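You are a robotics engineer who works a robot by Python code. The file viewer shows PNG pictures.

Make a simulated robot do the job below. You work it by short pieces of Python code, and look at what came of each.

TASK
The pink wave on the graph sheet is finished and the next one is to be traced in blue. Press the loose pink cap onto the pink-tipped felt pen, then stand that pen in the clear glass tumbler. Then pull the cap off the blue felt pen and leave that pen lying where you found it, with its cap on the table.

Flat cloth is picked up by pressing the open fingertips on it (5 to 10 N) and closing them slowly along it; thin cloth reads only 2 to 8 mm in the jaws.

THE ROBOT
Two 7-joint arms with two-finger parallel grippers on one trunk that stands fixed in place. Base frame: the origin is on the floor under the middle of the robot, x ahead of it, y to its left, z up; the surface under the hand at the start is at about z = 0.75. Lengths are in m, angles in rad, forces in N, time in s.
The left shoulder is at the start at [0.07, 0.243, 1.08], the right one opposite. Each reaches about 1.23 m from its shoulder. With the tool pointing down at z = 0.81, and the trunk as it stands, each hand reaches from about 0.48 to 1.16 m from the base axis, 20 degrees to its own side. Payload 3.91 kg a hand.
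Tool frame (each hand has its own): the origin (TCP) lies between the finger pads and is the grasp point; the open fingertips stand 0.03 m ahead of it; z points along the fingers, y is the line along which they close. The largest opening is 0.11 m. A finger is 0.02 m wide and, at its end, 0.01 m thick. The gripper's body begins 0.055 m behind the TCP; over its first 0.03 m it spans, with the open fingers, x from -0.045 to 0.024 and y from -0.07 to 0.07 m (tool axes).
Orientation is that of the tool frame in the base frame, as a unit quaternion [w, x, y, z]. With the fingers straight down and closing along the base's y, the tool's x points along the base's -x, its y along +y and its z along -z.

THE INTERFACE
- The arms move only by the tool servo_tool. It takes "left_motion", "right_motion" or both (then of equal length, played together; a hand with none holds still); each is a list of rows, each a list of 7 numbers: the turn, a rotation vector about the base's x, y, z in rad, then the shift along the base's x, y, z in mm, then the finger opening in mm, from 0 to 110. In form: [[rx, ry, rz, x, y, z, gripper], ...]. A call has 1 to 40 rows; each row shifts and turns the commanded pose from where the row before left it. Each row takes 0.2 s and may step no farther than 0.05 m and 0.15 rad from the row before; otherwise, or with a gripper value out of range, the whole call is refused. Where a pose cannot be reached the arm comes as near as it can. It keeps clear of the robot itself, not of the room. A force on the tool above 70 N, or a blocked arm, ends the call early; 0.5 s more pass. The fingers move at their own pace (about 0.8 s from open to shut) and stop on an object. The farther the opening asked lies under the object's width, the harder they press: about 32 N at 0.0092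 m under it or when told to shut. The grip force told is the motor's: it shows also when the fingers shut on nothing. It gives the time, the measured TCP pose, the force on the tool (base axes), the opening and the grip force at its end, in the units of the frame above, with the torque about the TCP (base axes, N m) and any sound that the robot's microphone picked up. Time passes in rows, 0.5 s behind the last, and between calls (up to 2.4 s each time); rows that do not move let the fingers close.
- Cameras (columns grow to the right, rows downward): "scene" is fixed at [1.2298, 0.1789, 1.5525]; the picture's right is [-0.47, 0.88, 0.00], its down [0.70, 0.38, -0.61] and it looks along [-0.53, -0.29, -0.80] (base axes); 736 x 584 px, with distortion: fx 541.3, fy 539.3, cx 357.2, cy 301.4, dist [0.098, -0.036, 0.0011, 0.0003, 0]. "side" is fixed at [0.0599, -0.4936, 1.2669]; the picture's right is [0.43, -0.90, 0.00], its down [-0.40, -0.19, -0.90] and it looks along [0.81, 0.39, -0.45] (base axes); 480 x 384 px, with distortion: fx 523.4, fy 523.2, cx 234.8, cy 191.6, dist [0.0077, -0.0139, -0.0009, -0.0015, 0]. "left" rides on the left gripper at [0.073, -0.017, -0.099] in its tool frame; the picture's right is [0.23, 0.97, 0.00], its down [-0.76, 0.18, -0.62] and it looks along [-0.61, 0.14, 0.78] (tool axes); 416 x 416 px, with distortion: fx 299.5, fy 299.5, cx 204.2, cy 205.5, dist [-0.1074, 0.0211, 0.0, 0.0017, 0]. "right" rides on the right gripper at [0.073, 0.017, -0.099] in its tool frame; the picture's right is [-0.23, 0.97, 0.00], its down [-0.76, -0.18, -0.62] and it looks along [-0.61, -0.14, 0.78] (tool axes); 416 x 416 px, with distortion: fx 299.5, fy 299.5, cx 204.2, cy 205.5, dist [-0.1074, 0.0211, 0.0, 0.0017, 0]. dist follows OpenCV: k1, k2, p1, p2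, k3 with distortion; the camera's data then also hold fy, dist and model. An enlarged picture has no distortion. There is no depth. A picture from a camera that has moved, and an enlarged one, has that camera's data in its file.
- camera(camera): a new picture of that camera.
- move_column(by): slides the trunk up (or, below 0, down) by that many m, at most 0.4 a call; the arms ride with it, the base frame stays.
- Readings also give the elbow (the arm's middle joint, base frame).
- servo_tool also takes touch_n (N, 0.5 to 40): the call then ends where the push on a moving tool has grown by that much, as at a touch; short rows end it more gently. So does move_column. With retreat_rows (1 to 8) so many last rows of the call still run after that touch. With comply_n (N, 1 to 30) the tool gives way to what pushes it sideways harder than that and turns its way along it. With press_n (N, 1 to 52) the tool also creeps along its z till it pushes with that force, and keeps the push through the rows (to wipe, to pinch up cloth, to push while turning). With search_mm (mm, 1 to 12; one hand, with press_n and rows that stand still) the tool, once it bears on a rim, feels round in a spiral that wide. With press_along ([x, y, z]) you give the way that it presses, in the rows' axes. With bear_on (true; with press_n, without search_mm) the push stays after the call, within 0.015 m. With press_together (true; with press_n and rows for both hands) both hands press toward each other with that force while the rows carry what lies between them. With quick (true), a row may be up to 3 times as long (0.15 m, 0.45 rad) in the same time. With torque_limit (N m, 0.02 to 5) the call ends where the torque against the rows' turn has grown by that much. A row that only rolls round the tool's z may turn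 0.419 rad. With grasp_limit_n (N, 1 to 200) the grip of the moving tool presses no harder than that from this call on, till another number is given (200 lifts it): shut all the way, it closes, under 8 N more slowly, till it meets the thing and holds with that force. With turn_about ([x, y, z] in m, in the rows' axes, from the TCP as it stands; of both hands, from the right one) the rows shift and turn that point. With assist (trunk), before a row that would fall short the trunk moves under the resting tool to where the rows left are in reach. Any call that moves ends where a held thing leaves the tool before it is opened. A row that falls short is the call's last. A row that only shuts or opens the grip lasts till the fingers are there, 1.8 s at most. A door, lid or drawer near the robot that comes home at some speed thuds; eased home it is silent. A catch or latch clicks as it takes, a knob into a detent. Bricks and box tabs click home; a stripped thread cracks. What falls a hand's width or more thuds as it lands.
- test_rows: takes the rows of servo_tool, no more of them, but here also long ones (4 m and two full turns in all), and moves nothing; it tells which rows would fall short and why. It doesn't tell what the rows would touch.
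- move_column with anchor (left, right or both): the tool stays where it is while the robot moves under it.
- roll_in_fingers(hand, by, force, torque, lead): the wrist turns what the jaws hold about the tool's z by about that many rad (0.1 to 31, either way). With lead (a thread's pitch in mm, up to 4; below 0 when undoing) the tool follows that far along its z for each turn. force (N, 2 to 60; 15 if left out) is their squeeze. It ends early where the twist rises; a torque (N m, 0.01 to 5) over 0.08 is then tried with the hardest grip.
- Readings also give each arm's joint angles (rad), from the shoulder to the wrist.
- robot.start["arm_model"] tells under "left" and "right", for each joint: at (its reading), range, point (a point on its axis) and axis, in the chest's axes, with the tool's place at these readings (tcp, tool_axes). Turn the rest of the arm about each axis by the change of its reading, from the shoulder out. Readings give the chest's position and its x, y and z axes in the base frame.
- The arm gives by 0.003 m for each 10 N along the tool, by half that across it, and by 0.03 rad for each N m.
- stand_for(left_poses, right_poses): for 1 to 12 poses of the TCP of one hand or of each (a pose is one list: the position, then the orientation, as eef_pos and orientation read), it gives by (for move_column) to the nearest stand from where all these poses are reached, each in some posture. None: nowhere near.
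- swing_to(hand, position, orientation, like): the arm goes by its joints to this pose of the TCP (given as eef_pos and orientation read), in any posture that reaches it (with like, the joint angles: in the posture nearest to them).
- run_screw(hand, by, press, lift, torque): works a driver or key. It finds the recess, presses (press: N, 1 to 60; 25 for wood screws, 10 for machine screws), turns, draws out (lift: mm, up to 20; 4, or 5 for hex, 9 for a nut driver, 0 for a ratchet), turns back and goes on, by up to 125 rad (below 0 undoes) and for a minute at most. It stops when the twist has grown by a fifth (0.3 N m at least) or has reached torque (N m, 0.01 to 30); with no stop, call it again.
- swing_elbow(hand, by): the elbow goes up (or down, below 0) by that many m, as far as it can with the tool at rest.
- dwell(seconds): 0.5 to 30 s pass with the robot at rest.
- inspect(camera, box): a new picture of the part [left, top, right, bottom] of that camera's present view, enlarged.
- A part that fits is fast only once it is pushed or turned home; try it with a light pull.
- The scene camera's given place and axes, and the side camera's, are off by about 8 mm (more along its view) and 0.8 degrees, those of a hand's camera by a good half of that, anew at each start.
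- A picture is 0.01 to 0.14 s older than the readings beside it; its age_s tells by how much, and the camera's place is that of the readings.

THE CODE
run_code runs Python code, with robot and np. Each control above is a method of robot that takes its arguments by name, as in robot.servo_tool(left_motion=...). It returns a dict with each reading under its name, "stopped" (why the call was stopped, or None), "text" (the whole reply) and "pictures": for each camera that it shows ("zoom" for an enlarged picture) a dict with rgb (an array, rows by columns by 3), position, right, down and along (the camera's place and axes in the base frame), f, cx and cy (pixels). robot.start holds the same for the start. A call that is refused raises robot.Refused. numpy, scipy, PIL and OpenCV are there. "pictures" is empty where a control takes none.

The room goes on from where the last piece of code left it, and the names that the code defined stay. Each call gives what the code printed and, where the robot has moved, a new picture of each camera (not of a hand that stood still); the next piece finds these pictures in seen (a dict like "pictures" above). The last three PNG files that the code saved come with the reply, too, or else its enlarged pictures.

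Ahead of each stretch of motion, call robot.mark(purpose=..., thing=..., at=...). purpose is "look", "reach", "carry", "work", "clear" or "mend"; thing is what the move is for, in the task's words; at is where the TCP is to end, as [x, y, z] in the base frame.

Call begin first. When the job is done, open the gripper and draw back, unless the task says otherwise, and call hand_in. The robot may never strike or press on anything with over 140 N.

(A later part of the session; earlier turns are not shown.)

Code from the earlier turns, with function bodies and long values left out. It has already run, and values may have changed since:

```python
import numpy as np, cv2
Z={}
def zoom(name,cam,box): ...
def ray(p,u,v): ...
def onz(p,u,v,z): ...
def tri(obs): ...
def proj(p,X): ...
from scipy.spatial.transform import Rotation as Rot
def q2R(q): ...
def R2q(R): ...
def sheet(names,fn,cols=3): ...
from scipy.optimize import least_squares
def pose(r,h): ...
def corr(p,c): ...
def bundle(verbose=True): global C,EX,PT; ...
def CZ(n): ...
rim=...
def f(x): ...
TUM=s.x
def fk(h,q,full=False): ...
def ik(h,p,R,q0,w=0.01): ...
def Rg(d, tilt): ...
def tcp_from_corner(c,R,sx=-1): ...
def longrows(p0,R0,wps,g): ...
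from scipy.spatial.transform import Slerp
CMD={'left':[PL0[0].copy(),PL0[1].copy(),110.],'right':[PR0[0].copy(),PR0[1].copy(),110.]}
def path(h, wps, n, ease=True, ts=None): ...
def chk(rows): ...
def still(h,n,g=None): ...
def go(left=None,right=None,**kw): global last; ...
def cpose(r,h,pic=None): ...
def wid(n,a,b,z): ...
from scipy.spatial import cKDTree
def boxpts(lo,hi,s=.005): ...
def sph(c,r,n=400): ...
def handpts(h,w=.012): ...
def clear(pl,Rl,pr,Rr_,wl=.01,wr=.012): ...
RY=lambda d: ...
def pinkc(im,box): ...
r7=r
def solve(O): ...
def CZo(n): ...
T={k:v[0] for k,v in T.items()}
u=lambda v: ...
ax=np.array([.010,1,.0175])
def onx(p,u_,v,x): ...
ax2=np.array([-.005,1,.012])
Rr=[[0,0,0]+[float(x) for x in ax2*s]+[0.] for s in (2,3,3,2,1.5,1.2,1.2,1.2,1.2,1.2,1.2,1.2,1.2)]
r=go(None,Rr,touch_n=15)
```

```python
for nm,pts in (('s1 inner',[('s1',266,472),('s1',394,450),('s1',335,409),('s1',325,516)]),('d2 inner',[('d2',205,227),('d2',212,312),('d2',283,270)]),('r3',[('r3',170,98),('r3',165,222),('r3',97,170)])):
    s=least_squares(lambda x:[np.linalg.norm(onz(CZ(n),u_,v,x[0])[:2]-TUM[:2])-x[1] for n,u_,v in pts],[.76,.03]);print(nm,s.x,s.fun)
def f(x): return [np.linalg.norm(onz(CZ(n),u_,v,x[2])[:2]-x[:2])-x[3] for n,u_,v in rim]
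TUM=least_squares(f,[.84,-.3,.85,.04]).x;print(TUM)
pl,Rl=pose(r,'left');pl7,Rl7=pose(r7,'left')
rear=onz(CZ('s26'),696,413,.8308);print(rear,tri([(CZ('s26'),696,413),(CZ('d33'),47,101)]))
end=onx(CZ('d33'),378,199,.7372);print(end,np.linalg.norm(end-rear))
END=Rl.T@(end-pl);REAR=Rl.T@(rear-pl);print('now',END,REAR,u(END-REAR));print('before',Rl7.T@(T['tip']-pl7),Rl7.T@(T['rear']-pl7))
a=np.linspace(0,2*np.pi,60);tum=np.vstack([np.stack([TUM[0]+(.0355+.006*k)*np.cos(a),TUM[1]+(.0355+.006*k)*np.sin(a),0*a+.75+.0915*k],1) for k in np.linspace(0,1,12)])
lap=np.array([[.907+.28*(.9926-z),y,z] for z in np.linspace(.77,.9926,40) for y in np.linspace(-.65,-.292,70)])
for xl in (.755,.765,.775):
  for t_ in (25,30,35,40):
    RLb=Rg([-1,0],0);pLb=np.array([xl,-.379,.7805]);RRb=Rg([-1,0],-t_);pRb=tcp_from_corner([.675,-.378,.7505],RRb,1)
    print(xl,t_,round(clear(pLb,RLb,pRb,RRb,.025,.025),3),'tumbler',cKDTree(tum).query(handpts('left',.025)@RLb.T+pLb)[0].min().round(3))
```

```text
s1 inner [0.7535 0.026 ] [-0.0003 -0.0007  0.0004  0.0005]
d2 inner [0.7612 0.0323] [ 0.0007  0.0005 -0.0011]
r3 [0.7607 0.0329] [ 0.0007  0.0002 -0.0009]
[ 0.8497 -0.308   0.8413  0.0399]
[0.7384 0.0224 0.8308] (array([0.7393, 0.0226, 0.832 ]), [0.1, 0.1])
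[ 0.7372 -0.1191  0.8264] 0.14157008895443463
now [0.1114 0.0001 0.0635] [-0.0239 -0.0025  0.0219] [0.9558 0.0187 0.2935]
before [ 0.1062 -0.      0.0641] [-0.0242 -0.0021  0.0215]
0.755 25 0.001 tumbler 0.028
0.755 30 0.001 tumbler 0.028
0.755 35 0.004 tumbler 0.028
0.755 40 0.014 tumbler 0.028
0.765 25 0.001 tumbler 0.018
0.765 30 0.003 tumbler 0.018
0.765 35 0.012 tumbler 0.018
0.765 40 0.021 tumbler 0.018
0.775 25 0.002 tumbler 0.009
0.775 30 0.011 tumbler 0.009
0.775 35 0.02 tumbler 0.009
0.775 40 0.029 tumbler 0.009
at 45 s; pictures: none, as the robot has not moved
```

```python
for xl,tl in ((.74,15),(.745,12),(.745,15),(.75,10),(.735,18)):
  for t_ in (25,30,35):
    RLb=Rg([-1,0],tl);pLb=tcp_from_corner([xl+.01,-.379,.7505],RLb);RRb=Rg([-1,0],-t_);pRb=tcp_from_corner([.673,-.378,.7505],RRb,1)
    print(xl,tl,t_,round(clear(pLb,RLb,pRb,RRb,.025,.025),3),'tumbler',cKDTree(tum).query(handpts('left',.025)@RLb.T+pLb)[0].min().round(3))
CMD['right'][0]=pose(r,'right')[0];
Rr=still('right',1,28)+[[0,0,0,0,-2,5,28.],[0,0,0,-1,-7,10,28.],[0,0,0,-2,-12,10,28.]]
robot.mark(purpose='clear',thing='pink cap, now on its pen',at=[float(x) for x in CMD['right'][0]+[-.003,-.021,.025]])
r=go(None,Rr)
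zoom('r28','right',[130,50,260,180]);zoom('d34','side',[130,180,230,260]);zoom('s27','scene',[335,272,425,335])
sheet(['r28','d34'],'a.png');sheet(['s27'],'c.png')
```

```text
0.74 15 25 0.014 tumbler 0.018
0.74 15 30 0.026 tumbler 0.018
0.74 15 35 0.036 tumbler 0.018
0.745 12 25 0.01 tumbler 0.018
0.745 12 30 0.021 tumbler 0.018
0.745 12 35 0.032 tumbler 0.018
0.745 15 25 0.019 tumbler 0.013
0.745 15 30 0.03 tumbler 0.013
0.745 15 35 0.04 tumbler 0.013
0.75 10 25 0.009 tumbler 0.017
0.75 10 30 0.02 tumbler 0.017
0.75 10 35 0.03 tumbler 0.017
0.735 18 25 0.019 tumbler 0.017
0.735 18 30 0.03 tumbler 0.017
0.735 18 35 0.037 tumbler 0.017
clock: 47.3
left_eef_pos: [0.7178, 0.0044, 0.8501]
left_orientation: [0.176, -0.606, 0.688, -0.359]
left_contact_force: [-0.6, 0.0, -0.3]
left_torque: [-0.03, -0.02, 0.0]
left_gripper_width: 0.0083
left_grip_force: 32.4
left_joint angles: [0.977, 0.604, -1.119, 2.175, 0.522, -1.419, 2.777]
left_elbow: [0.4625, 0.5194, 0.8357]
right_eef_pos: [0.7342, -0.1202, 0.8746]
right_orientation: [-0.009, 0.707, 0.707, 0.006]
right_contact_force: [-0.3, 0.5, -0.3]
right_torque: [-0.02, -0.01, -0.01]
right_gripper_width: 0.0278
right_grip_force: 0.1
right_joint angles: [1.274, 0.681, -1.211, 1.902, -1.735, 1.782, -0.41]
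right_elbow: [0.4969, -0.557, 0.9646]
right joints allow a turn about the tool's z of: [3.491, -2.443]
trunk travel left (down, up): [-0.526, 0.414]
chest position: [0.0109, 0.0003, 1.0807]
chest axes: [[1.0, -0.0001, -0.0097], [0.0001, 1.0, 0.0005], [0.0097, -0.0005, 1.0]]
left meas-cmd mm [-2.7  8.7  0.6] rot [0.0269 0.     0.0153]
right meas-cmd mm [-0.3 -1.6  0.2] rot [0.0032 0.0042 0.    ]
at 47 s; pictures: scene, right, side, a.png, c.png
```

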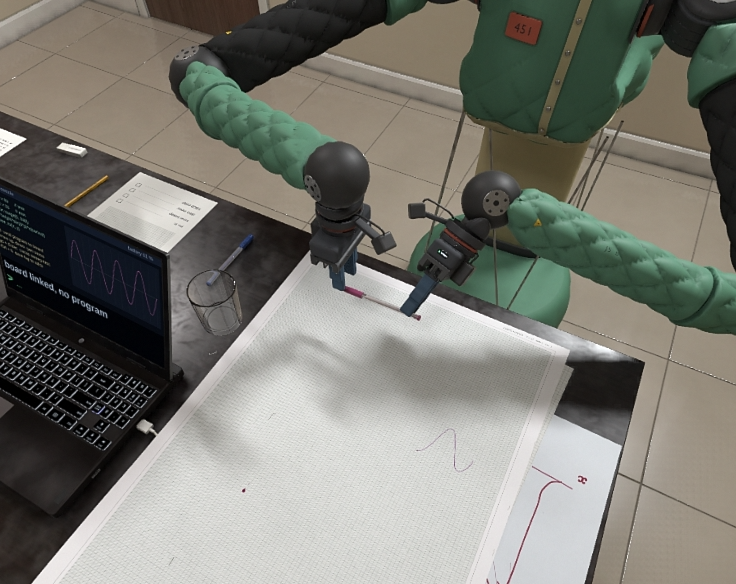

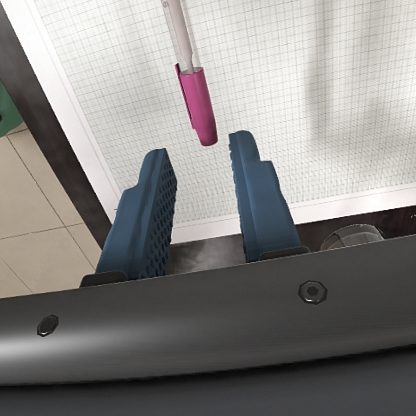

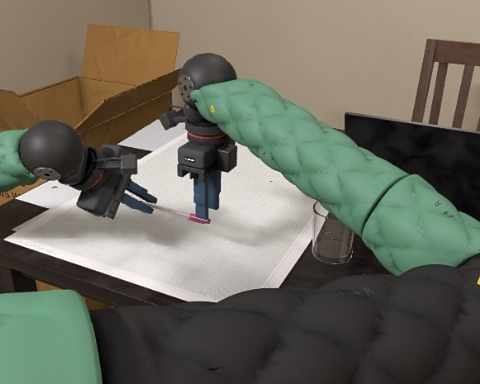

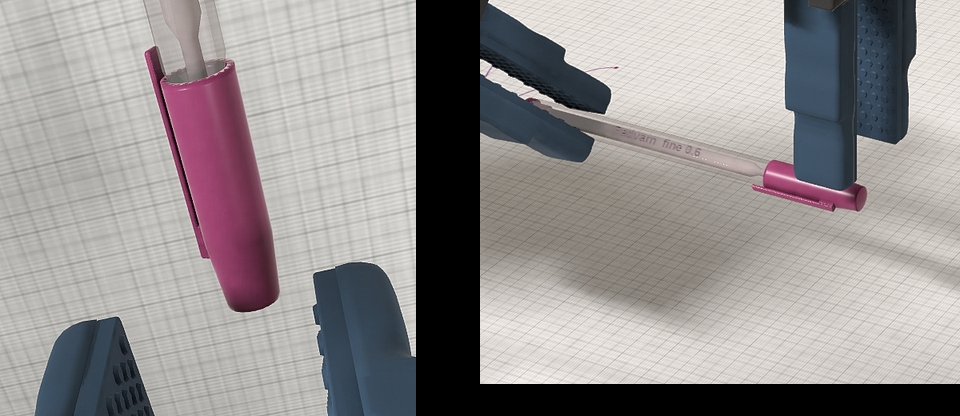

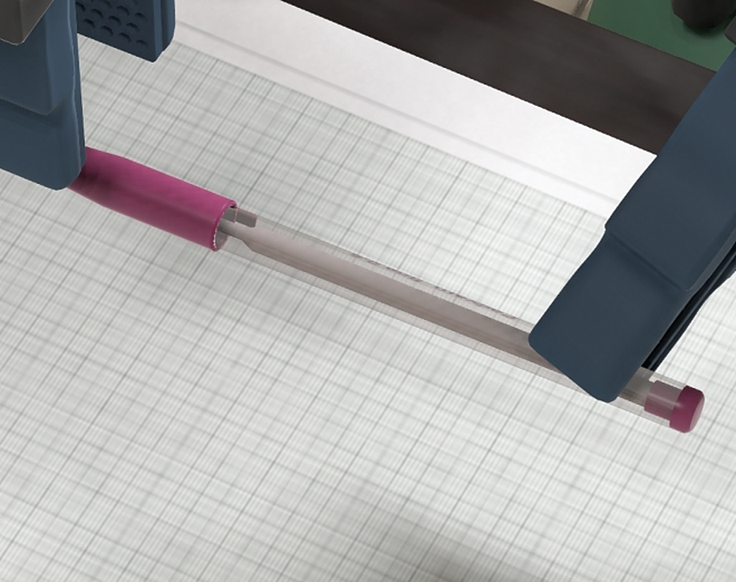

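```python
for h in ('left','right'): CMD[h][0],CMD[h][1]=pose(r,h)
END=np.array([.1113,0,.0642]);PD=u(END-np.array([-.0240,-.0022,.0217]))
ang=np.degrees(np.arctan2(PD[2],PD[0]))
def lean(l): return Rg([-1,0],-(90-ang-l))
def atend(e,R): return np.array(e)-R@END
def roll(h,rows):
    p,R=CMD[h][0].copy(),CMD[h][1].copy();out=[]
    for w in rows:
        p=p+np.array(w[3:6])/1000;R=Rot.from_rotvec(w[:3]).as_matrix()@R;out.append((p,R))
    return out
Ra=lean(12);R0=CMD['left'][1];sl=Slerp([0,1],Rot.from_matrix([R0,Ra]));e0=CMD['left'][0]+R0@END
ts=[.2,.4,.6,.8,1]
ends=[e0+[.012,-.004,.014],[.775,-.155,.860],[.803,-.207,.874],[.828,-.265,.876],[.840,-.308,.864]]
L=path('left',[(atend(e,sl(t).as_matrix()),sl(t).as_matrix(),0) for e,t in zip(ends,ts)],20,ts=ts)
RRb=Rg([-1,0],-30);pRb=tcp_from_corner([.675,-.378,.7505],RRb,1)
Rr=path('right',[(pRb+[-.004,0,.032],RRb,26)],16)+still('right',4,26)
print(chk(L),chk(Rr))
tT,tL=cKDTree(tum),cKDTree(lap)
for (pl,Rl),(pr,R_) in list(zip(roll('left',L),roll('right',Rr)))[1::2]:
    pen=pl+(END-np.outer(np.linspace(0,.142,30),PD))@Rl.T;HL=handpts('left')@Rl.T+pl;HR=handpts('right',.028)@R_.T+pr
    print(pen[0],'hands %.3f pen-right %.3f pen-tum %.3f left-lap %.3f right-tum %.3f'%(clear(pl,Rl,pr,R_),cKDTree(HR).query(pen)[0].min(),tT.query(pen)[0].min(),tL.query(np.vstack([pen,HL]))[0].min(),tT.query(HR)[0].min()))
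t=robot.test_rows(left_motion=L,right_motion=Rr);print(t['text'])
```

```text
(np.float64(0.102), np.float64(30.9)) (np.float64(0.127), np.float64(21.2))
[ 0.74   -0.1203  0.8305] hands 0.039 pen-right 0.012 pen-tum 0.176 left-lap 0.267 right-tum 0.149
[ 0.745  -0.1222  0.8366] hands 0.022 pen-right 0.032 pen-tum 0.172 left-lap 0.261 right-tum 0.127
[ 0.7559 -0.1285  0.8464] hands 0.013 pen-right 0.064 pen-tum 0.161 left-lap 0.247 right-tum 0.107
[ 0.7718 -0.1504  0.8581] hands 0.048 pen-right 0.079 pen-tum 0.135 left-lap 0.219 right-tum 0.096
[ 0.789  -0.1789  0.8684] hands 0.058 pen-right 0.101 pen-tum 0.105 left-lap 0.186 right-tum 0.095
[ 0.8062 -0.2137  0.8746] hands 0.077 pen-right 0.129 pen-tum 0.071 left-lap 0.143 right-tum 0.105
[ 0.8234 -0.251   0.8773] hands 0.094 pen-right 0.162 pen-tum 0.042 left-lap 0.085 right-tum 0.121
[ 0.8323 -0.2817  0.8725] hands 0.086 pen-right 0.176 pen-tum 0.033 left-lap 0.042 right-tum 0.129
[ 0.8377 -0.3005  0.8673] hands 0.067 pen-right 0.175 pen-tum 0.038 left-lap 0.037 right-tum 0.129
[ 0.84  -0.308  0.864] hands 0.058 pen-right 0.174 pen-tum 0.039 left-lap 0.038 right-tum 0.129
every row is in reach
at 47 s; pictures: scene, side
```

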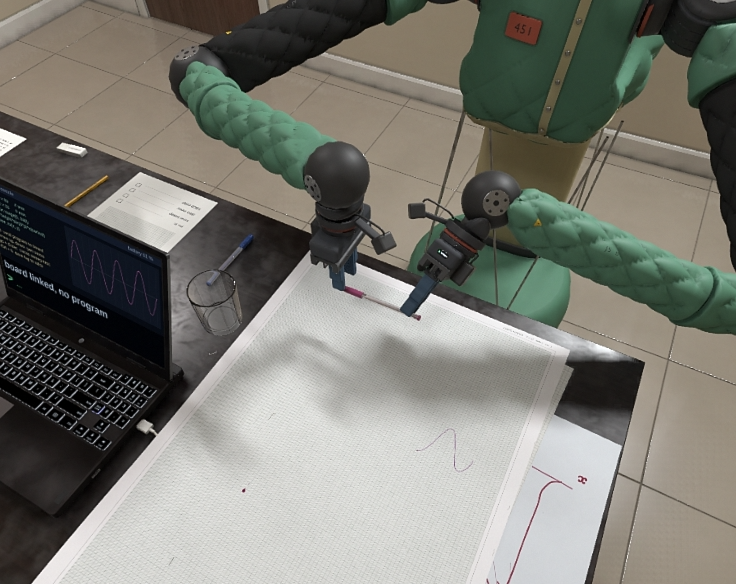

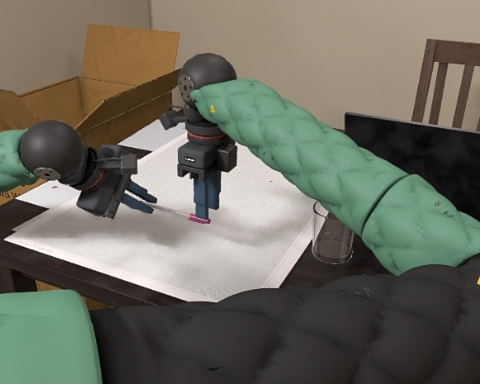

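```python
L=still('left',4,0)+path('left',[(atend(e,sl(t).as_matrix()),sl(t).as_matrix(),0) for e,t in zip(ends,ts)],18,ts=ts)
pH=pRb+[-.008,0,.030];slr=Slerp([0,1],Rot.from_matrix([CMD['right'][1],RRb]))
Rr=path('right',[(CMD['right'][0]+[-.012,-.08,-.002],slr(.17).as_matrix(),28),(pH,RRb,26)],17,ts=[.25,1])+still('right',5,26)
print(chk(L),chk(Rr))
mins=[]
for (pl,Rl),(pr,R_) in zip(roll('left',L),roll('right',Rr)):
    pen=pl+(END-np.outer(np.linspace(0,.142,30),PD))@Rl.T;HL=handpts('left')@Rl.T+pl;HR=handpts('right',.028)@R_.T+pr
    mins.append([clear(pl,Rl,pr,R_),cKDTree(HR).query(pen)[0].min(),tT.query(pen)[0].min(),tL.query(np.vstack([pen,HL]))[0].min(),tT.query(HR)[0].min()])
print(np.array(mins).min(0),np.array(mins)[:,0].round(3))
for k in np.linspace(0,1,5):
    Rl=lean(12+14*k);pl=atend(np.array([.840,-.308,.864])*(1-k)+k*np.array([.833,-.308,.764]),Rl)
    pen=pl+(END-np.outer(np.linspace(0,.142,30),PD))@Rl.T;HL=handpts('left',.025)@Rl.T+pl
    print('descent',round(clear(pl,Rl,pH,RRb),3),tT.query(pen)[0].min().round(3),tT.query(HL)[0].min().round(3),tL.query(np.vstack([pen,HL]))[0].min().round(3))
t=robot.test_rows(left_motion=L,right_motion=Rr);print(t['text'])
assert 'every row is in reach' in t['text'] and np.array(mins)[:,0].min()>.03
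robot.mark(purpose='carry',thing='capped pink felt pen, to the clear glass tumbler',at=[float(x) for x in atend([.833,-.308,.764],lean(26))])
r=go(L,Rr)
```

```text
(np.float64(0.113), np.float64(34.5)) (np.float64(0.133), np.float64(22.2))
[0.0474 0.0189 0.0326 0.0371 0.0802] [0.047 0.057 0.061 0.059 0.059 0.056 0.059 0.068 0.084 0.101 0.12  0.122
 0.124 0.125 0.121 0.117 0.109 0.095 0.082 0.073 0.066 0.062]
descent 0.062 0.039 0.129 0.038
descent 0.056 0.03 0.102 0.034
descent 0.052 0.027 0.075 0.035
descent 0.049 0.023 0.048 0.037
descent 0.048 0.018 0.02 0.039
every row is in reach
clock: 52.3
left_eef_pos: [0.8393, -0.3094, 0.9906]
left_orientation: [0.503, 0.0, 0.864, -0.002]
left_contact_force: [0.0, 1.1, -1.1]
left_torque: [0.01, 0.02, -0.01]
left_gripper_width: 0.0083
left_grip_force: 31.7
left_joint angles: [1.576, -0.017, -1.567, 1.518, 0.513, -1.536, 1.557]
left_elbow: [0.6102, 0.1983, 1.0907]
right_eef_pos: [0.66, -0.3792, 0.8117]
right_orientation: [0.26, 0.0, 0.966, 0.001]
right_contact_force: [0.0, 0.1, -0.2]
right_torque: [0.0, 0.01, -0.02]
right_gripper_width: 0.0267
right_grip_force: 0.1
right_joint angles: [1.176, 1.309, -1.367, 2.255, -2.222, 1.204, -2.096]
right_elbow: [0.2339, -0.7532, 1.0287]
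left joints allow a turn about the tool's z of: [4.363, -2.269]
right joints allow a turn about the tool's z of: [5.236, -0.873]
trunk travel left (down, up): [-0.526, 0.414]
chest position: [0.0107, -0.0059, 1.0857]
chest axes: [[1.0, 0.0, -0.009], [0.0001, 1.0, 0.005], [0.009, -0.005, 0.9999]]
left meas-cmd mm [ 0.5 -1.4 -1.9] rot [-0.0035  0.0026 -0.002 ]
right meas-cmd mm [-0.7 -1.2  0.2] rot [ 0.0019 -0.0022  0.0005]
at 52 s; pictures: scene, right, left, side
```

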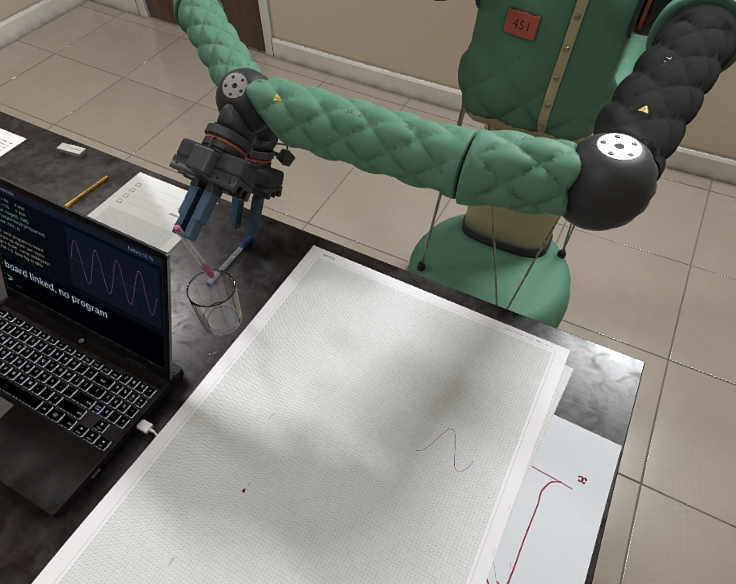

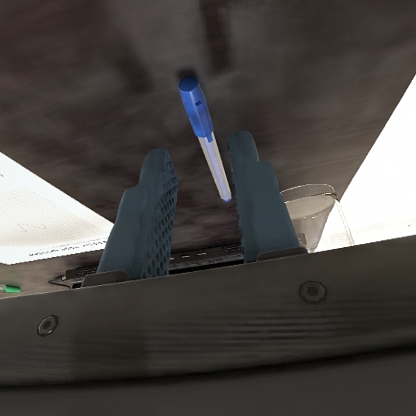

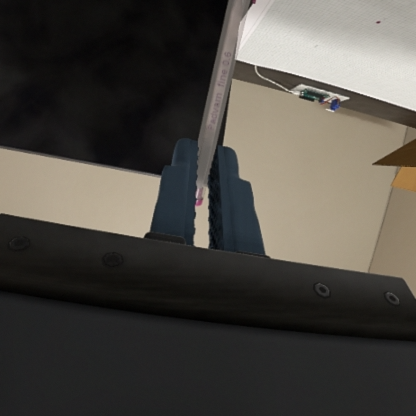

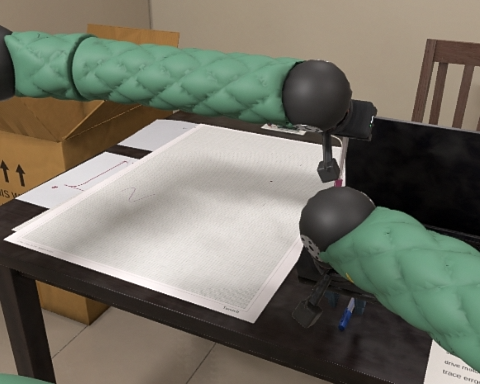

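```python
Z['R8']=seen['right'];r9_=r
zoom('s28','scene',[140,205,290,340]);zoom('d35','side',[300,140,380,204]);zoom('r29','right',[135,65,285,215])
pl,Rl=pose(r,'left');e=pl+Rl@END;print(e,proj(CZ('s28'),e),proj(CZ('d35'),e),proj(CZ('s28'),pl+Rl@(END-PD*.1415)))
sheet(['r29','d35'],'a.png');sheet(['s28'],'c.png')
```

```text
[ 0.8402 -0.3098  0.8621] [347.416  303.5906] [223.5656 361.0637] [195.4485  92.4576]
at 52 s; pictures: a.png, c.png
```

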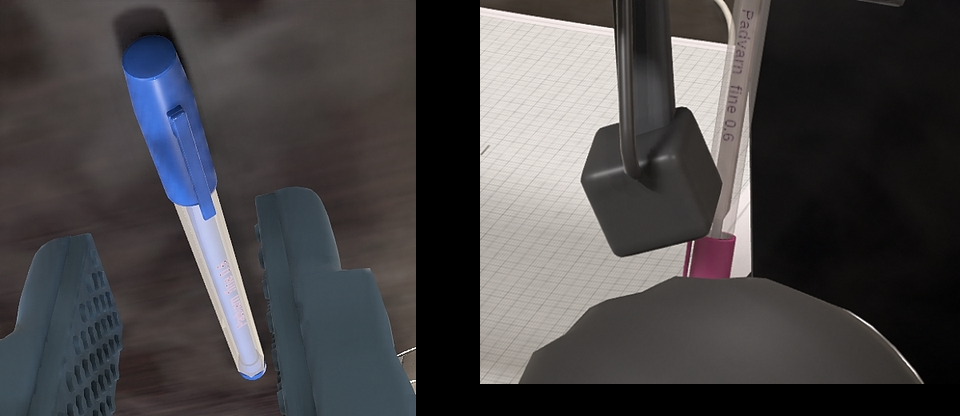

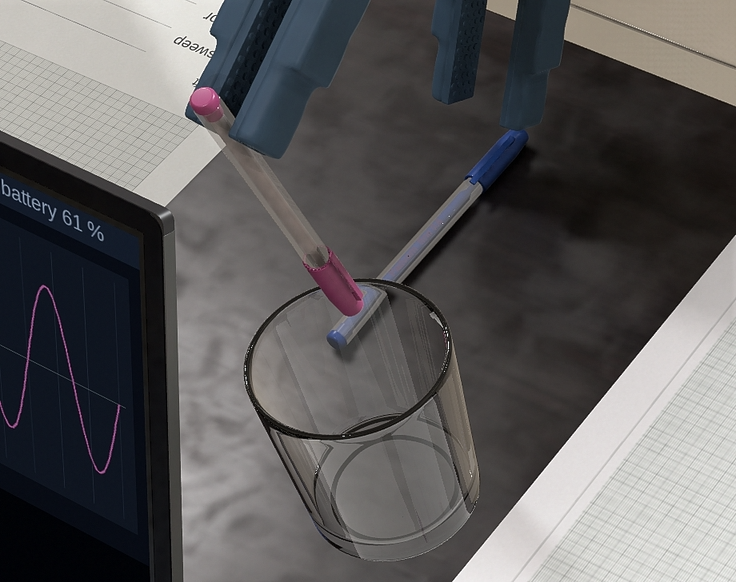

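```python
CMD['left'][0],CMD['left'][1]=pose(r,'left')
eA=CMD['left'][0]+CMD['left'][1]@END;eB=np.array([.829,-.3105,.7648])
ks=[.25,.5,.75,1]
L=path('left',[(atend(eA*(1-k)+k*eB,lean(12+19*k**1.3)),lean(12+19*k**1.3),0) for k in ks],12,ts=ks)
mins=[]
for pl,Rl in roll('left',L):
    pen=pl+(END-np.outer(np.linspace(0,.142,30),PD))@Rl.T;HL=handpts('left',.025)@Rl.T+pl
    mins.append([clear(pl,Rl,*pose(r,'right')),tT.query(pen)[0].min(),tT.query(HL)[0].min(),tL.query(np.vstack([pen,HL]))[0].min()])
print(np.array(mins).min(0),chk(L));t=robot.test_rows(left_motion=L);print(t['text'])
assert 'every row is in reach' in t['text']
robot.mark(purpose='carry',thing='capped pink felt pen, into the clear glass tumbler',at=[float(x) for x in pl])
r=go(L,None)
zoom('s29','scene',[140,225,290,345]);zoom('r30','right',[250,150,380,280])
pl,Rl=pose(r,'left');print(pl+Rl@END,proj(CZ('s29'),pl+Rl@END))
```

```text
[0.0529 0.0136 0.0161 0.0333] (np.float64(0.041), np.float64(11.9))
every row is in reach
clock: 55.1
left_eef_pos: [0.8683, -0.3099, 0.8867]
left_orientation: [0.356, 0.001, 0.935, 0.003]
left_contact_force: [0.5, -0.1, 2.2]
left_torque: [0.01, 0.0, -0.01]
left_gripper_width: 0.0083
left_grip_force: 32.4
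left_joint angles: [1.449, -0.051, -1.517, 1.34, 0.71, -1.468, 1.412]
left_elbow: [0.6066, 0.1768, 1.0294]
right_eef_pos: [0.6599, -0.3793, 0.812]
right_orientation: [0.261, 0.0, 0.965, 0.001]
right_contact_force: [0.4, -0.2, -0.3]
right_torque: [0.01, -0.02, -0.03]
right_gripper_width: 0.0267
right_grip_force: 0.1
right_joint angles: [1.157, 1.307, -1.354, 2.255, -2.231, 1.203, -2.096]
right_elbow: [0.2341, -0.7552, 1.0298]
left joints allow a turn about the tool's z of: [4.712, -2.094]
trunk travel left (down, up): [-0.532, 0.408]
chest position: [0.0101, -0.0053, 1.0912]
chest axes: [[1.0, 0.0001, -0.009], [0.0, 1.0, 0.0051], [0.009, -0.0051, 0.9999]]
left meas-cmd mm [-1.4  0.6  0. ] rot [ 0.0063 -0.0022  0.0003]
right meas-cmd mm [-0.8 -1.3  0.5] rot [ 0.0019 -0.0047  0.0005]
[ 0.8279 -0.3091  0.7647] [424.3691 391.3504]
at 55 s; pictures: scene, left, side, 153_zoom.png, 154_zoom.png
```

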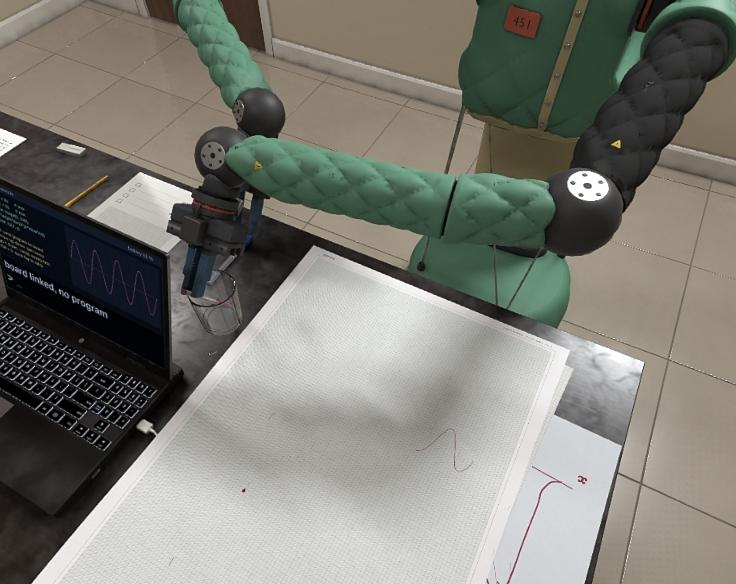

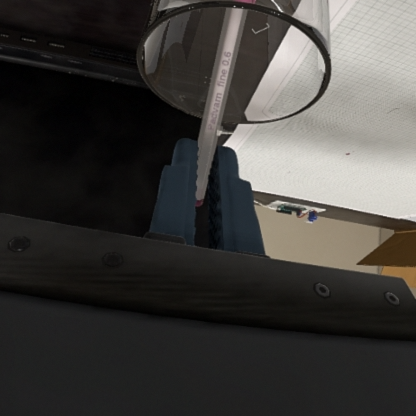

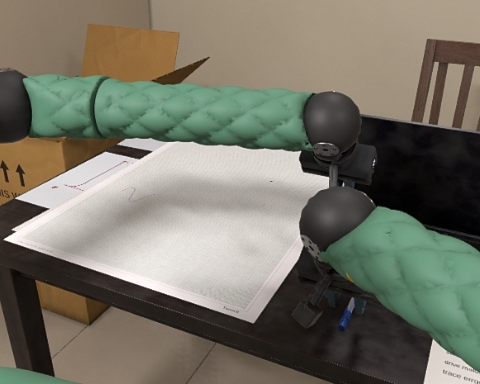

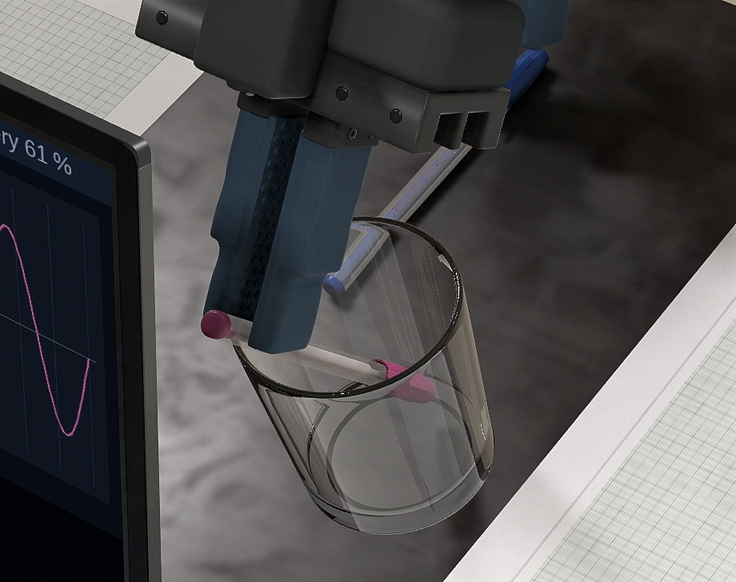

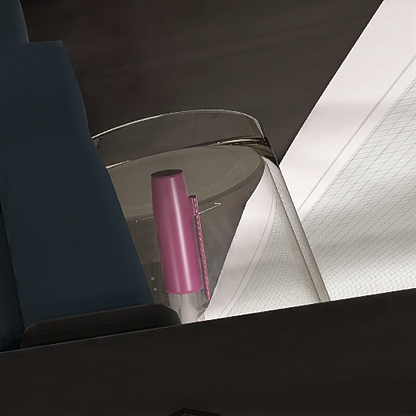

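```python
CMD['left'][0],CMD['left'][1]=pose(r,'left')
Rl=CMD['left'][1];p0=CMD['left'][0].copy()
L=still('left',1,26);CMD['left'][2]=26
L+=path('left',[(p0+[-.016,-.004,.020],Rg([-1,0],-36),26)],3,ease=False)
robot.mark(purpose='clear',thing='pink felt pen, standing in the tumbler',at=[float(x) for x in p0+[-.016,-.004,.020]])
r=go(L,None)
zoom('s30','scene',[140,225,290,345]);zoom('r31','right',[250,150,380,280])
print(onz(CZ('r29'),150,57,.7556),onz(CZ('r29'),253,374,.7552),onz(CZ('r29'),188,190,.7556),onz(CZ('s28'),335,339,.7552),onz(CZ('s28'),474,182,.7556))
```

```text
clock: 56.5
left_eef_pos: [0.8523, -0.314, 0.906]
left_orientation: [0.312, 0.0, 0.95, -0.003]
left_contact_force: [0.0, 0.4, -0.4]
left_torque: [0.04, 0.0, -0.01]
left_gripper_width: 0.0263
left_grip_force: 0.1
left_joint angles: [1.452, -0.054, -1.463, 1.347, 0.799, -1.52, 1.381]
left_elbow: [0.6034, 0.1775, 1.029]
right_eef_pos: [0.66, -0.3792, 0.8118]
right_orientation: [0.26, 0.0, 0.966, 0.001]
right_contact_force: [0.1, -0.3, 0.8]
right_torque: [0.03, -0.01, 0.01]
right_gripper_width: 0.0267
right_grip_force: 0.1
right_joint angles: [1.157, 1.307, -1.354, 2.253, -2.231, 1.203, -2.096]
right_elbow: [0.2353, -0.7556, 1.0323]
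left joints allow a turn about the tool's z of: [4.538, -2.094]
trunk travel left (down, up): [-0.537, 0.403]
chest position: [0.0102, -0.0053, 1.0911]
chest axes: [[1.0, 0.0001, -0.009], [0.0, 1.0, 0.0052], [0.009, -0.0052, 0.9999]]
left meas-cmd mm [ 0.  -0.1 -0.7] rot [-0.0057 -0.0063 -0.0019]
right meas-cmd mm [-0.7 -1.2  0.3] rot [ 0.0019 -0.0022  0.0005]
[ 0.6571 -0.3775  0.7556] [ 0.8032 -0.3788  0.7552] [ 0.6955 -0.3789  0.7556] [ 0.7975 -0.378   0.7552] [ 0.6928 -0.3783  0.7556]
at 57 s; pictures: scene, left, side, 157_zoom.png, 158_zoom.png
```

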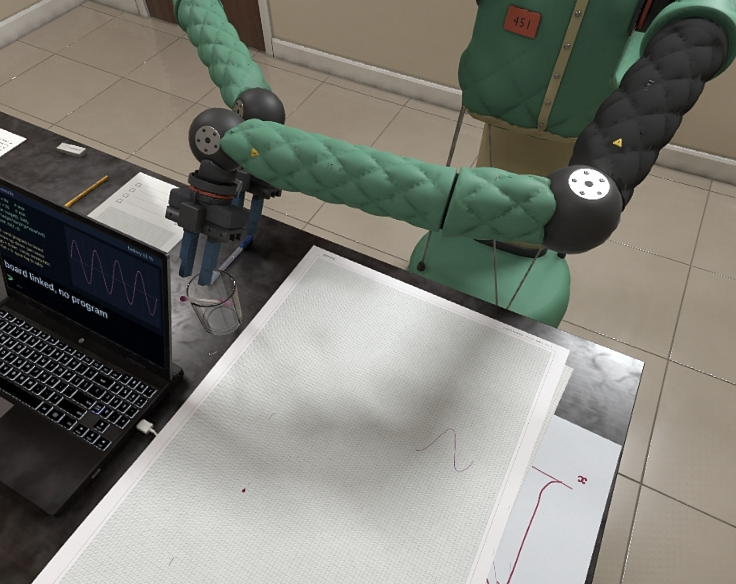

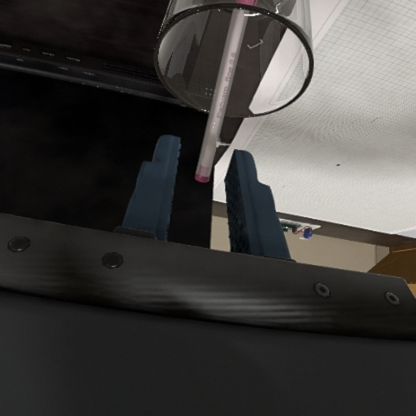

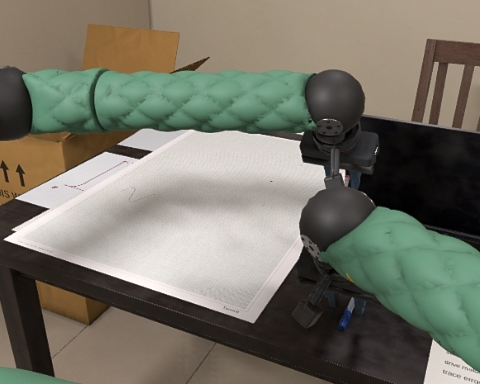

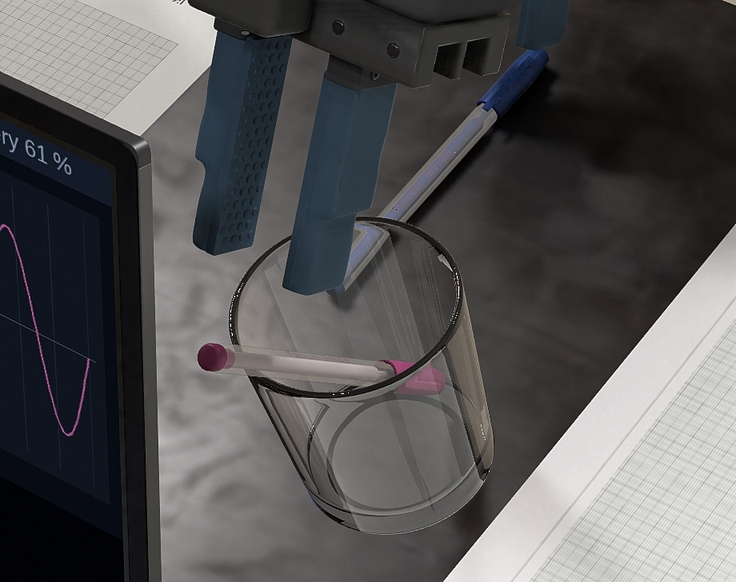

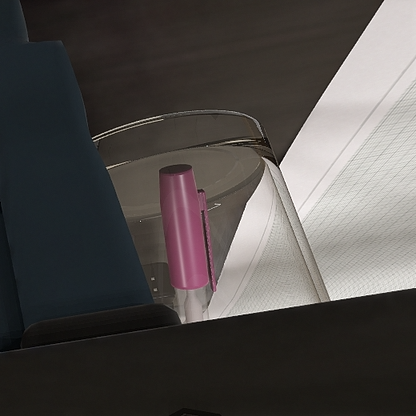

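```python
CMD['left'][0],CMD['left'][1]=pose(r,'left')
pinkpen=np.array([.823,-.308,.764])+np.outer(np.linspace(0,.142,30),[.61,.03,.79]);tP=cKDTree(pinkpen)
RLb=Rg([-1,.009],15);pLb=tcp_from_corner([.751,-.3782,.7508],RLb)
RRb=Rg([-1,.009],-30);pRb=tcp_from_corner([.675,-.3775,.7508],RRb,1)
W=[(np.array([.815,-.352,.908]),Rg([-1,0],-14),26),(np.array([.772,-.378,.868]),Rg([-1,0],8),26),(pLb+[0,0,.034],RLb,26)]
L=path('left',W,12)
mins=[]
for pl,Rl in roll('left',L):
    HL=handpts('left',.026)@Rl.T+pl
    mins.append([clear(pl,Rl,*pose(r,'right'),.026,.026),tT.query(HL)[0].min(),tP.query(HL)[0].min(),tL.query(HL)[0].min()])
print(np.array(mins).round(3),chk(L),'at grasp',clear(pLb,RLb,pRb,RRb,.026,.026),tT.query(handpts('left',.026)@RLb.T+pLb)[0].min())
t=robot.test_rows(left_motion=L);print(t['text'])
assert 'every row is in reach' in t['text'] and np.array(mins).min()>.018
robot.mark(purpose='reach',thing='blue felt pen, by its barrel',at=[float(x) for x in pLb])
r=go(L,None)
```

```text
[[0.06  0.036 0.034 0.056]
 [0.06  0.035 0.039 0.056]
 [0.063 0.035 0.047 0.058]
 [0.068 0.036 0.056 0.061]
 [0.071 0.035 0.067 0.064]
 [0.074 0.035 0.077 0.068]
 [0.073 0.03  0.085 0.072]
 [0.071 0.032 0.091 0.075]
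 [0.067 0.043 0.093 0.074]
 [0.054 0.048 0.091 0.067]
 [0.04  0.037 0.088 0.061]
 [0.034 0.029 0.088 0.06 ]] (np.float64(0.098), np.float64(25.0)) at grasp 0.024642434414372725 0.016418021517368046
every row is in reach
clock: 59.3
left_eef_pos: [0.7508, -0.3788, 0.818]
left_orientation: [-0.132, 0.005, 0.991, 0.002]
left_contact_force: [0.7, 0.4, -0.6]
left_torque: [0.0, 0.0, 0.0]
left_gripper_width: 0.0263
left_grip_force: 0.0
left_joint angles: [1.3, -0.25, -1.307, 0.99, 1.41, -1.784, 1.208]
left_elbow: [0.5675, 0.0722, 0.9653]
right_eef_pos: [0.6599, -0.3793, 0.8119]
right_orientation: [0.26, 0.0, 0.966, 0.001]
right_contact_force: [-0.9, -0.4, -1.3]
right_torque: [-0.01, -0.04, 0.0]
right_gripper_width: 0.0267
right_grip_force: 0.0
right_joint angles: [1.155, 1.306, -1.354, 2.255, -2.232, 1.203, -2.094]
right_elbow: [0.2323, -0.7572, 1.0252]
left joints allow a turn about the tool's z of: [4.189, -1.745]
trunk travel left (down, up): [-0.537, 0.403]
chest position: [0.0096, -0.0063, 1.0914]
chest axes: [[1.0, 0.0, -0.0091], [0.0, 1.0, 0.0059], [0.0091, -0.0059, 0.9999]]
left meas-cmd mm [ 1.7 -0.6  1.6] rot [ 0.0027  0.003  -0.0014]
right meas-cmd mm [-0.8 -1.3  0.4] rot [ 0.0019 -0.0022  0.0005]
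at 59 s; pictures: scene, left, side
```

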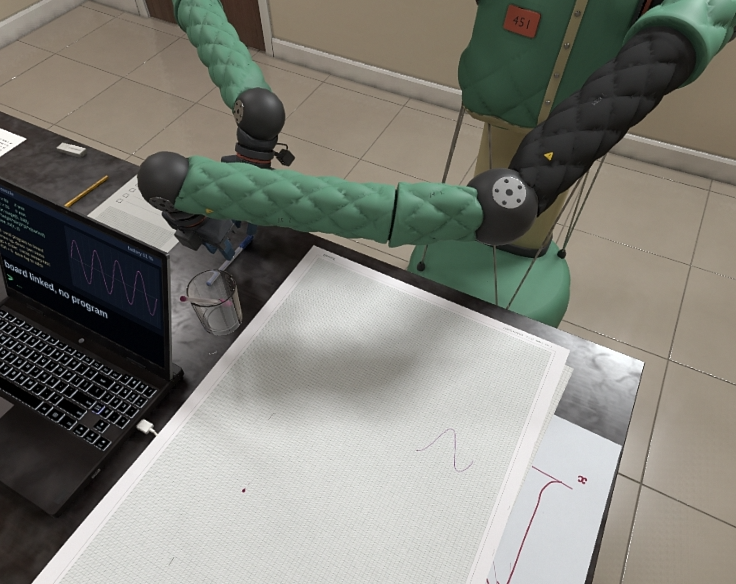

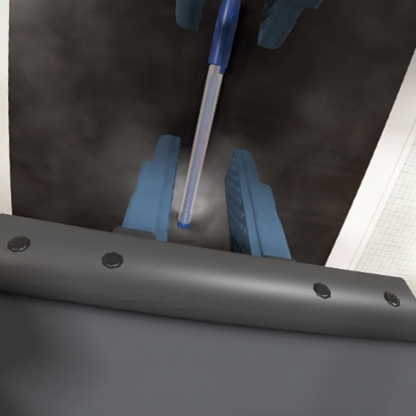

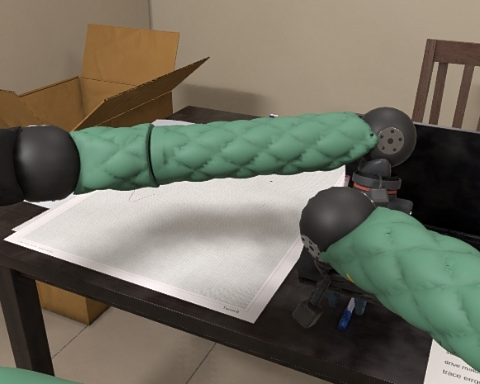

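```python
zoom('l7','left',[130,110,260,240]);zoom('l8','left',[165,0,285,120]);zoom('r32','right',[135,65,285,215]);zoom('s31','scene',[160,195,290,300])
sheet(['l7','l8','r32'],'a.png');sheet(['s31'],'c.png')
cL=cpose(r,'left',Z['l7']);cR=cpose(r,'right',Z['r32']);print(cL[0],cR[0])
for n,P in (('l7',cL),('r32',cR),('l8',cR)):
    print(n,[(sx,sy,proj(CZ(n),P[0]+P[1]@np.array([sx*.0097,sy*(.0132+.0006),.0295])).round(0)) for sx in (1,-1) for sy in (1,-1)])
for n in ('l7','l8','r32'): print(n,[proj(CZ(n),x).round(0) for x in ([.657,-.3773,.7556],[.6945,-.3777,.7556],[.7985,-.3786,.7552])])
```

```text
[ 0.7499 -0.3774  0.8161] [ 0.659  -0.3787  0.8121]
l7 [(1, 1, array([337., 128.])), (1, -1, array([168.,  93.])), (-1, 1, array([305., 226.])), (-1, -1, array([148., 196.]))]
r32 [(1, 1, array([254., 196.])), (1, -1, array([ 93., 232.])), (-1, 1, array([274., 294.])), (-1, -1, array([125., 325.]))]
l8 [(1, 1, array([336.,  28.])), (1, -1, array([145., -23.])), (-1, 1, array([319., 153.])), (-1, -1, array([123., 104.]))]
l7 [array([ 337., -393.]), array([ 282., -143.]), array([172., 369.])]
l8 [array([238., -14.]), array([183., 237.]), array([ 73., 752.])]
r32 [array([151.,  55.]), array([193., 185.]), array([252., 368.])]
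at 59 s; pictures: a.png, c.png
```

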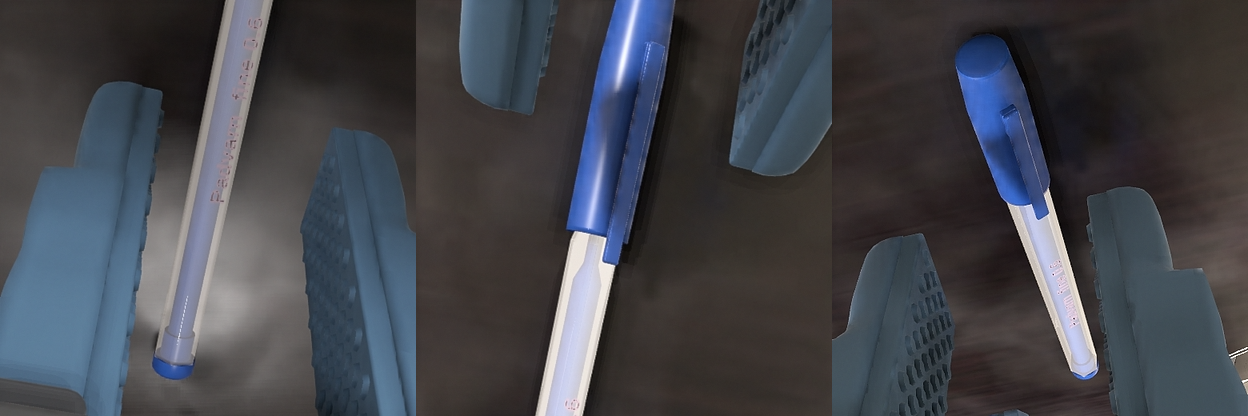

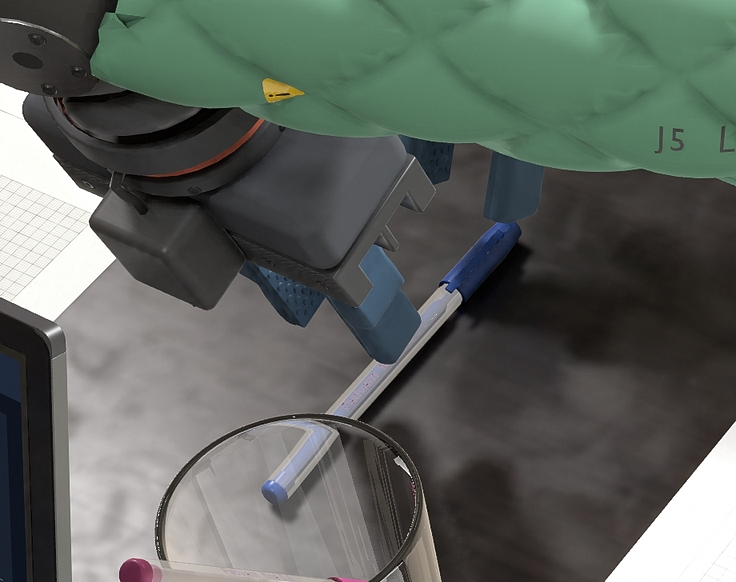

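```python
CMD['left'][0]=np.array([.7502,-.3777,.8168]);CMD['left'][1]=pose(r,'left')[1]
CMD['right'][0]=np.array([.6594,-.3789,.812]);CMD['right'][1]=pose(r,'right')[1]
RLb=Rg([-1,.009],15);pLb=tcp_from_corner([.7505,-.3782,.7505],RLb)
RRb=Rg([-1,.009],-30);pRb=tcp_from_corner([.675,-.3776,.7503],RRb,1)
print((pLb-CMD['left'][0])*1000,(pRb-CMD['right'][0])*1000)
L=path('left',[(pLb,RLb,22)],7);Rr=path('right',[(pRb,RRb,23)],7)
t=robot.test_rows(left_motion=L,right_motion=Rr);print(t['text']);assert 'every row is in reach' in t['text']
robot.mark(purpose='reach',thing='blue felt pen (left hand) and its cap (right hand)',at=[float(x) for x in pRb])
r=go(L,Rr,touch_n=3)
zoom('l9','left',[140,110,260,230]);zoom('l10','left',[165,0,285,120]);zoom('r33','right',[145,115,265,235]);zoom('s32','scene',[160,195,290,300]);zoom('d36','side',[315,280,395,344])
sheet(['l9','l10','r33'],'a.png');sheet(['s32','d36'],'c.png')
```

```text
[ -1.5946  -0.4829 -34.734 ] [  9.2605   1.3571 -30.7192]
every row is in reach
clock: 61.5
left_eef_pos: [0.7482, -0.3785, 0.7827]
left_orientation: [-0.132, 0.005, 0.991, 0.001]
left_contact_force: [0.0, -0.5, -0.6]
left_torque: [0.0, 0.01, 0.0]
left_gripper_width: 0.0222
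left_grip_force: 0.1
left_joint angles: [1.274, -0.25, -1.337, 0.976, 1.4, -1.747, 1.194]
left_elbow: [0.5645, 0.0731, 0.9495]
right_eef_pos: [0.6683, -0.3774, 0.7811]
right_orientation: [0.259, 0.004, 0.966, 0.0]
right_contact_force: [-0.2, 0.1, 0.9]
right_torque: [0.02, 0.0, 0.05]
right_gripper_width: 0.0227
right_grip_force: 0.1
right_joint angles: [1.119, 1.281, -1.37, 2.222, -2.279, 1.176, -2.075]
right_elbow: [0.2448, -0.7493, 1.0158]
left joints allow a turn about the tool's z of: [4.189, -1.745]
right joints allow a turn about the tool's z of: [6.109, -0.873]
trunk travel left (down, up): [-0.537, 0.403]
chest position: [0.0083, -0.0056, 1.0907]
chest axes: [[1.0, 0.0001, -0.0089], [0.0, 1.0, 0.0058], [0.0089, -0.0058, 0.9999]]
left meas-cmd mm [-0.4 -0.3  0.6] rot [ 0.0007  0.003  -0.0012]
right meas-cmd mm [-0.4  0.1 -0.2] rot [ 0.0021 -0.0003  0.0013]
at 62 s; pictures: scene, right, left, side, a.png, c.png
```

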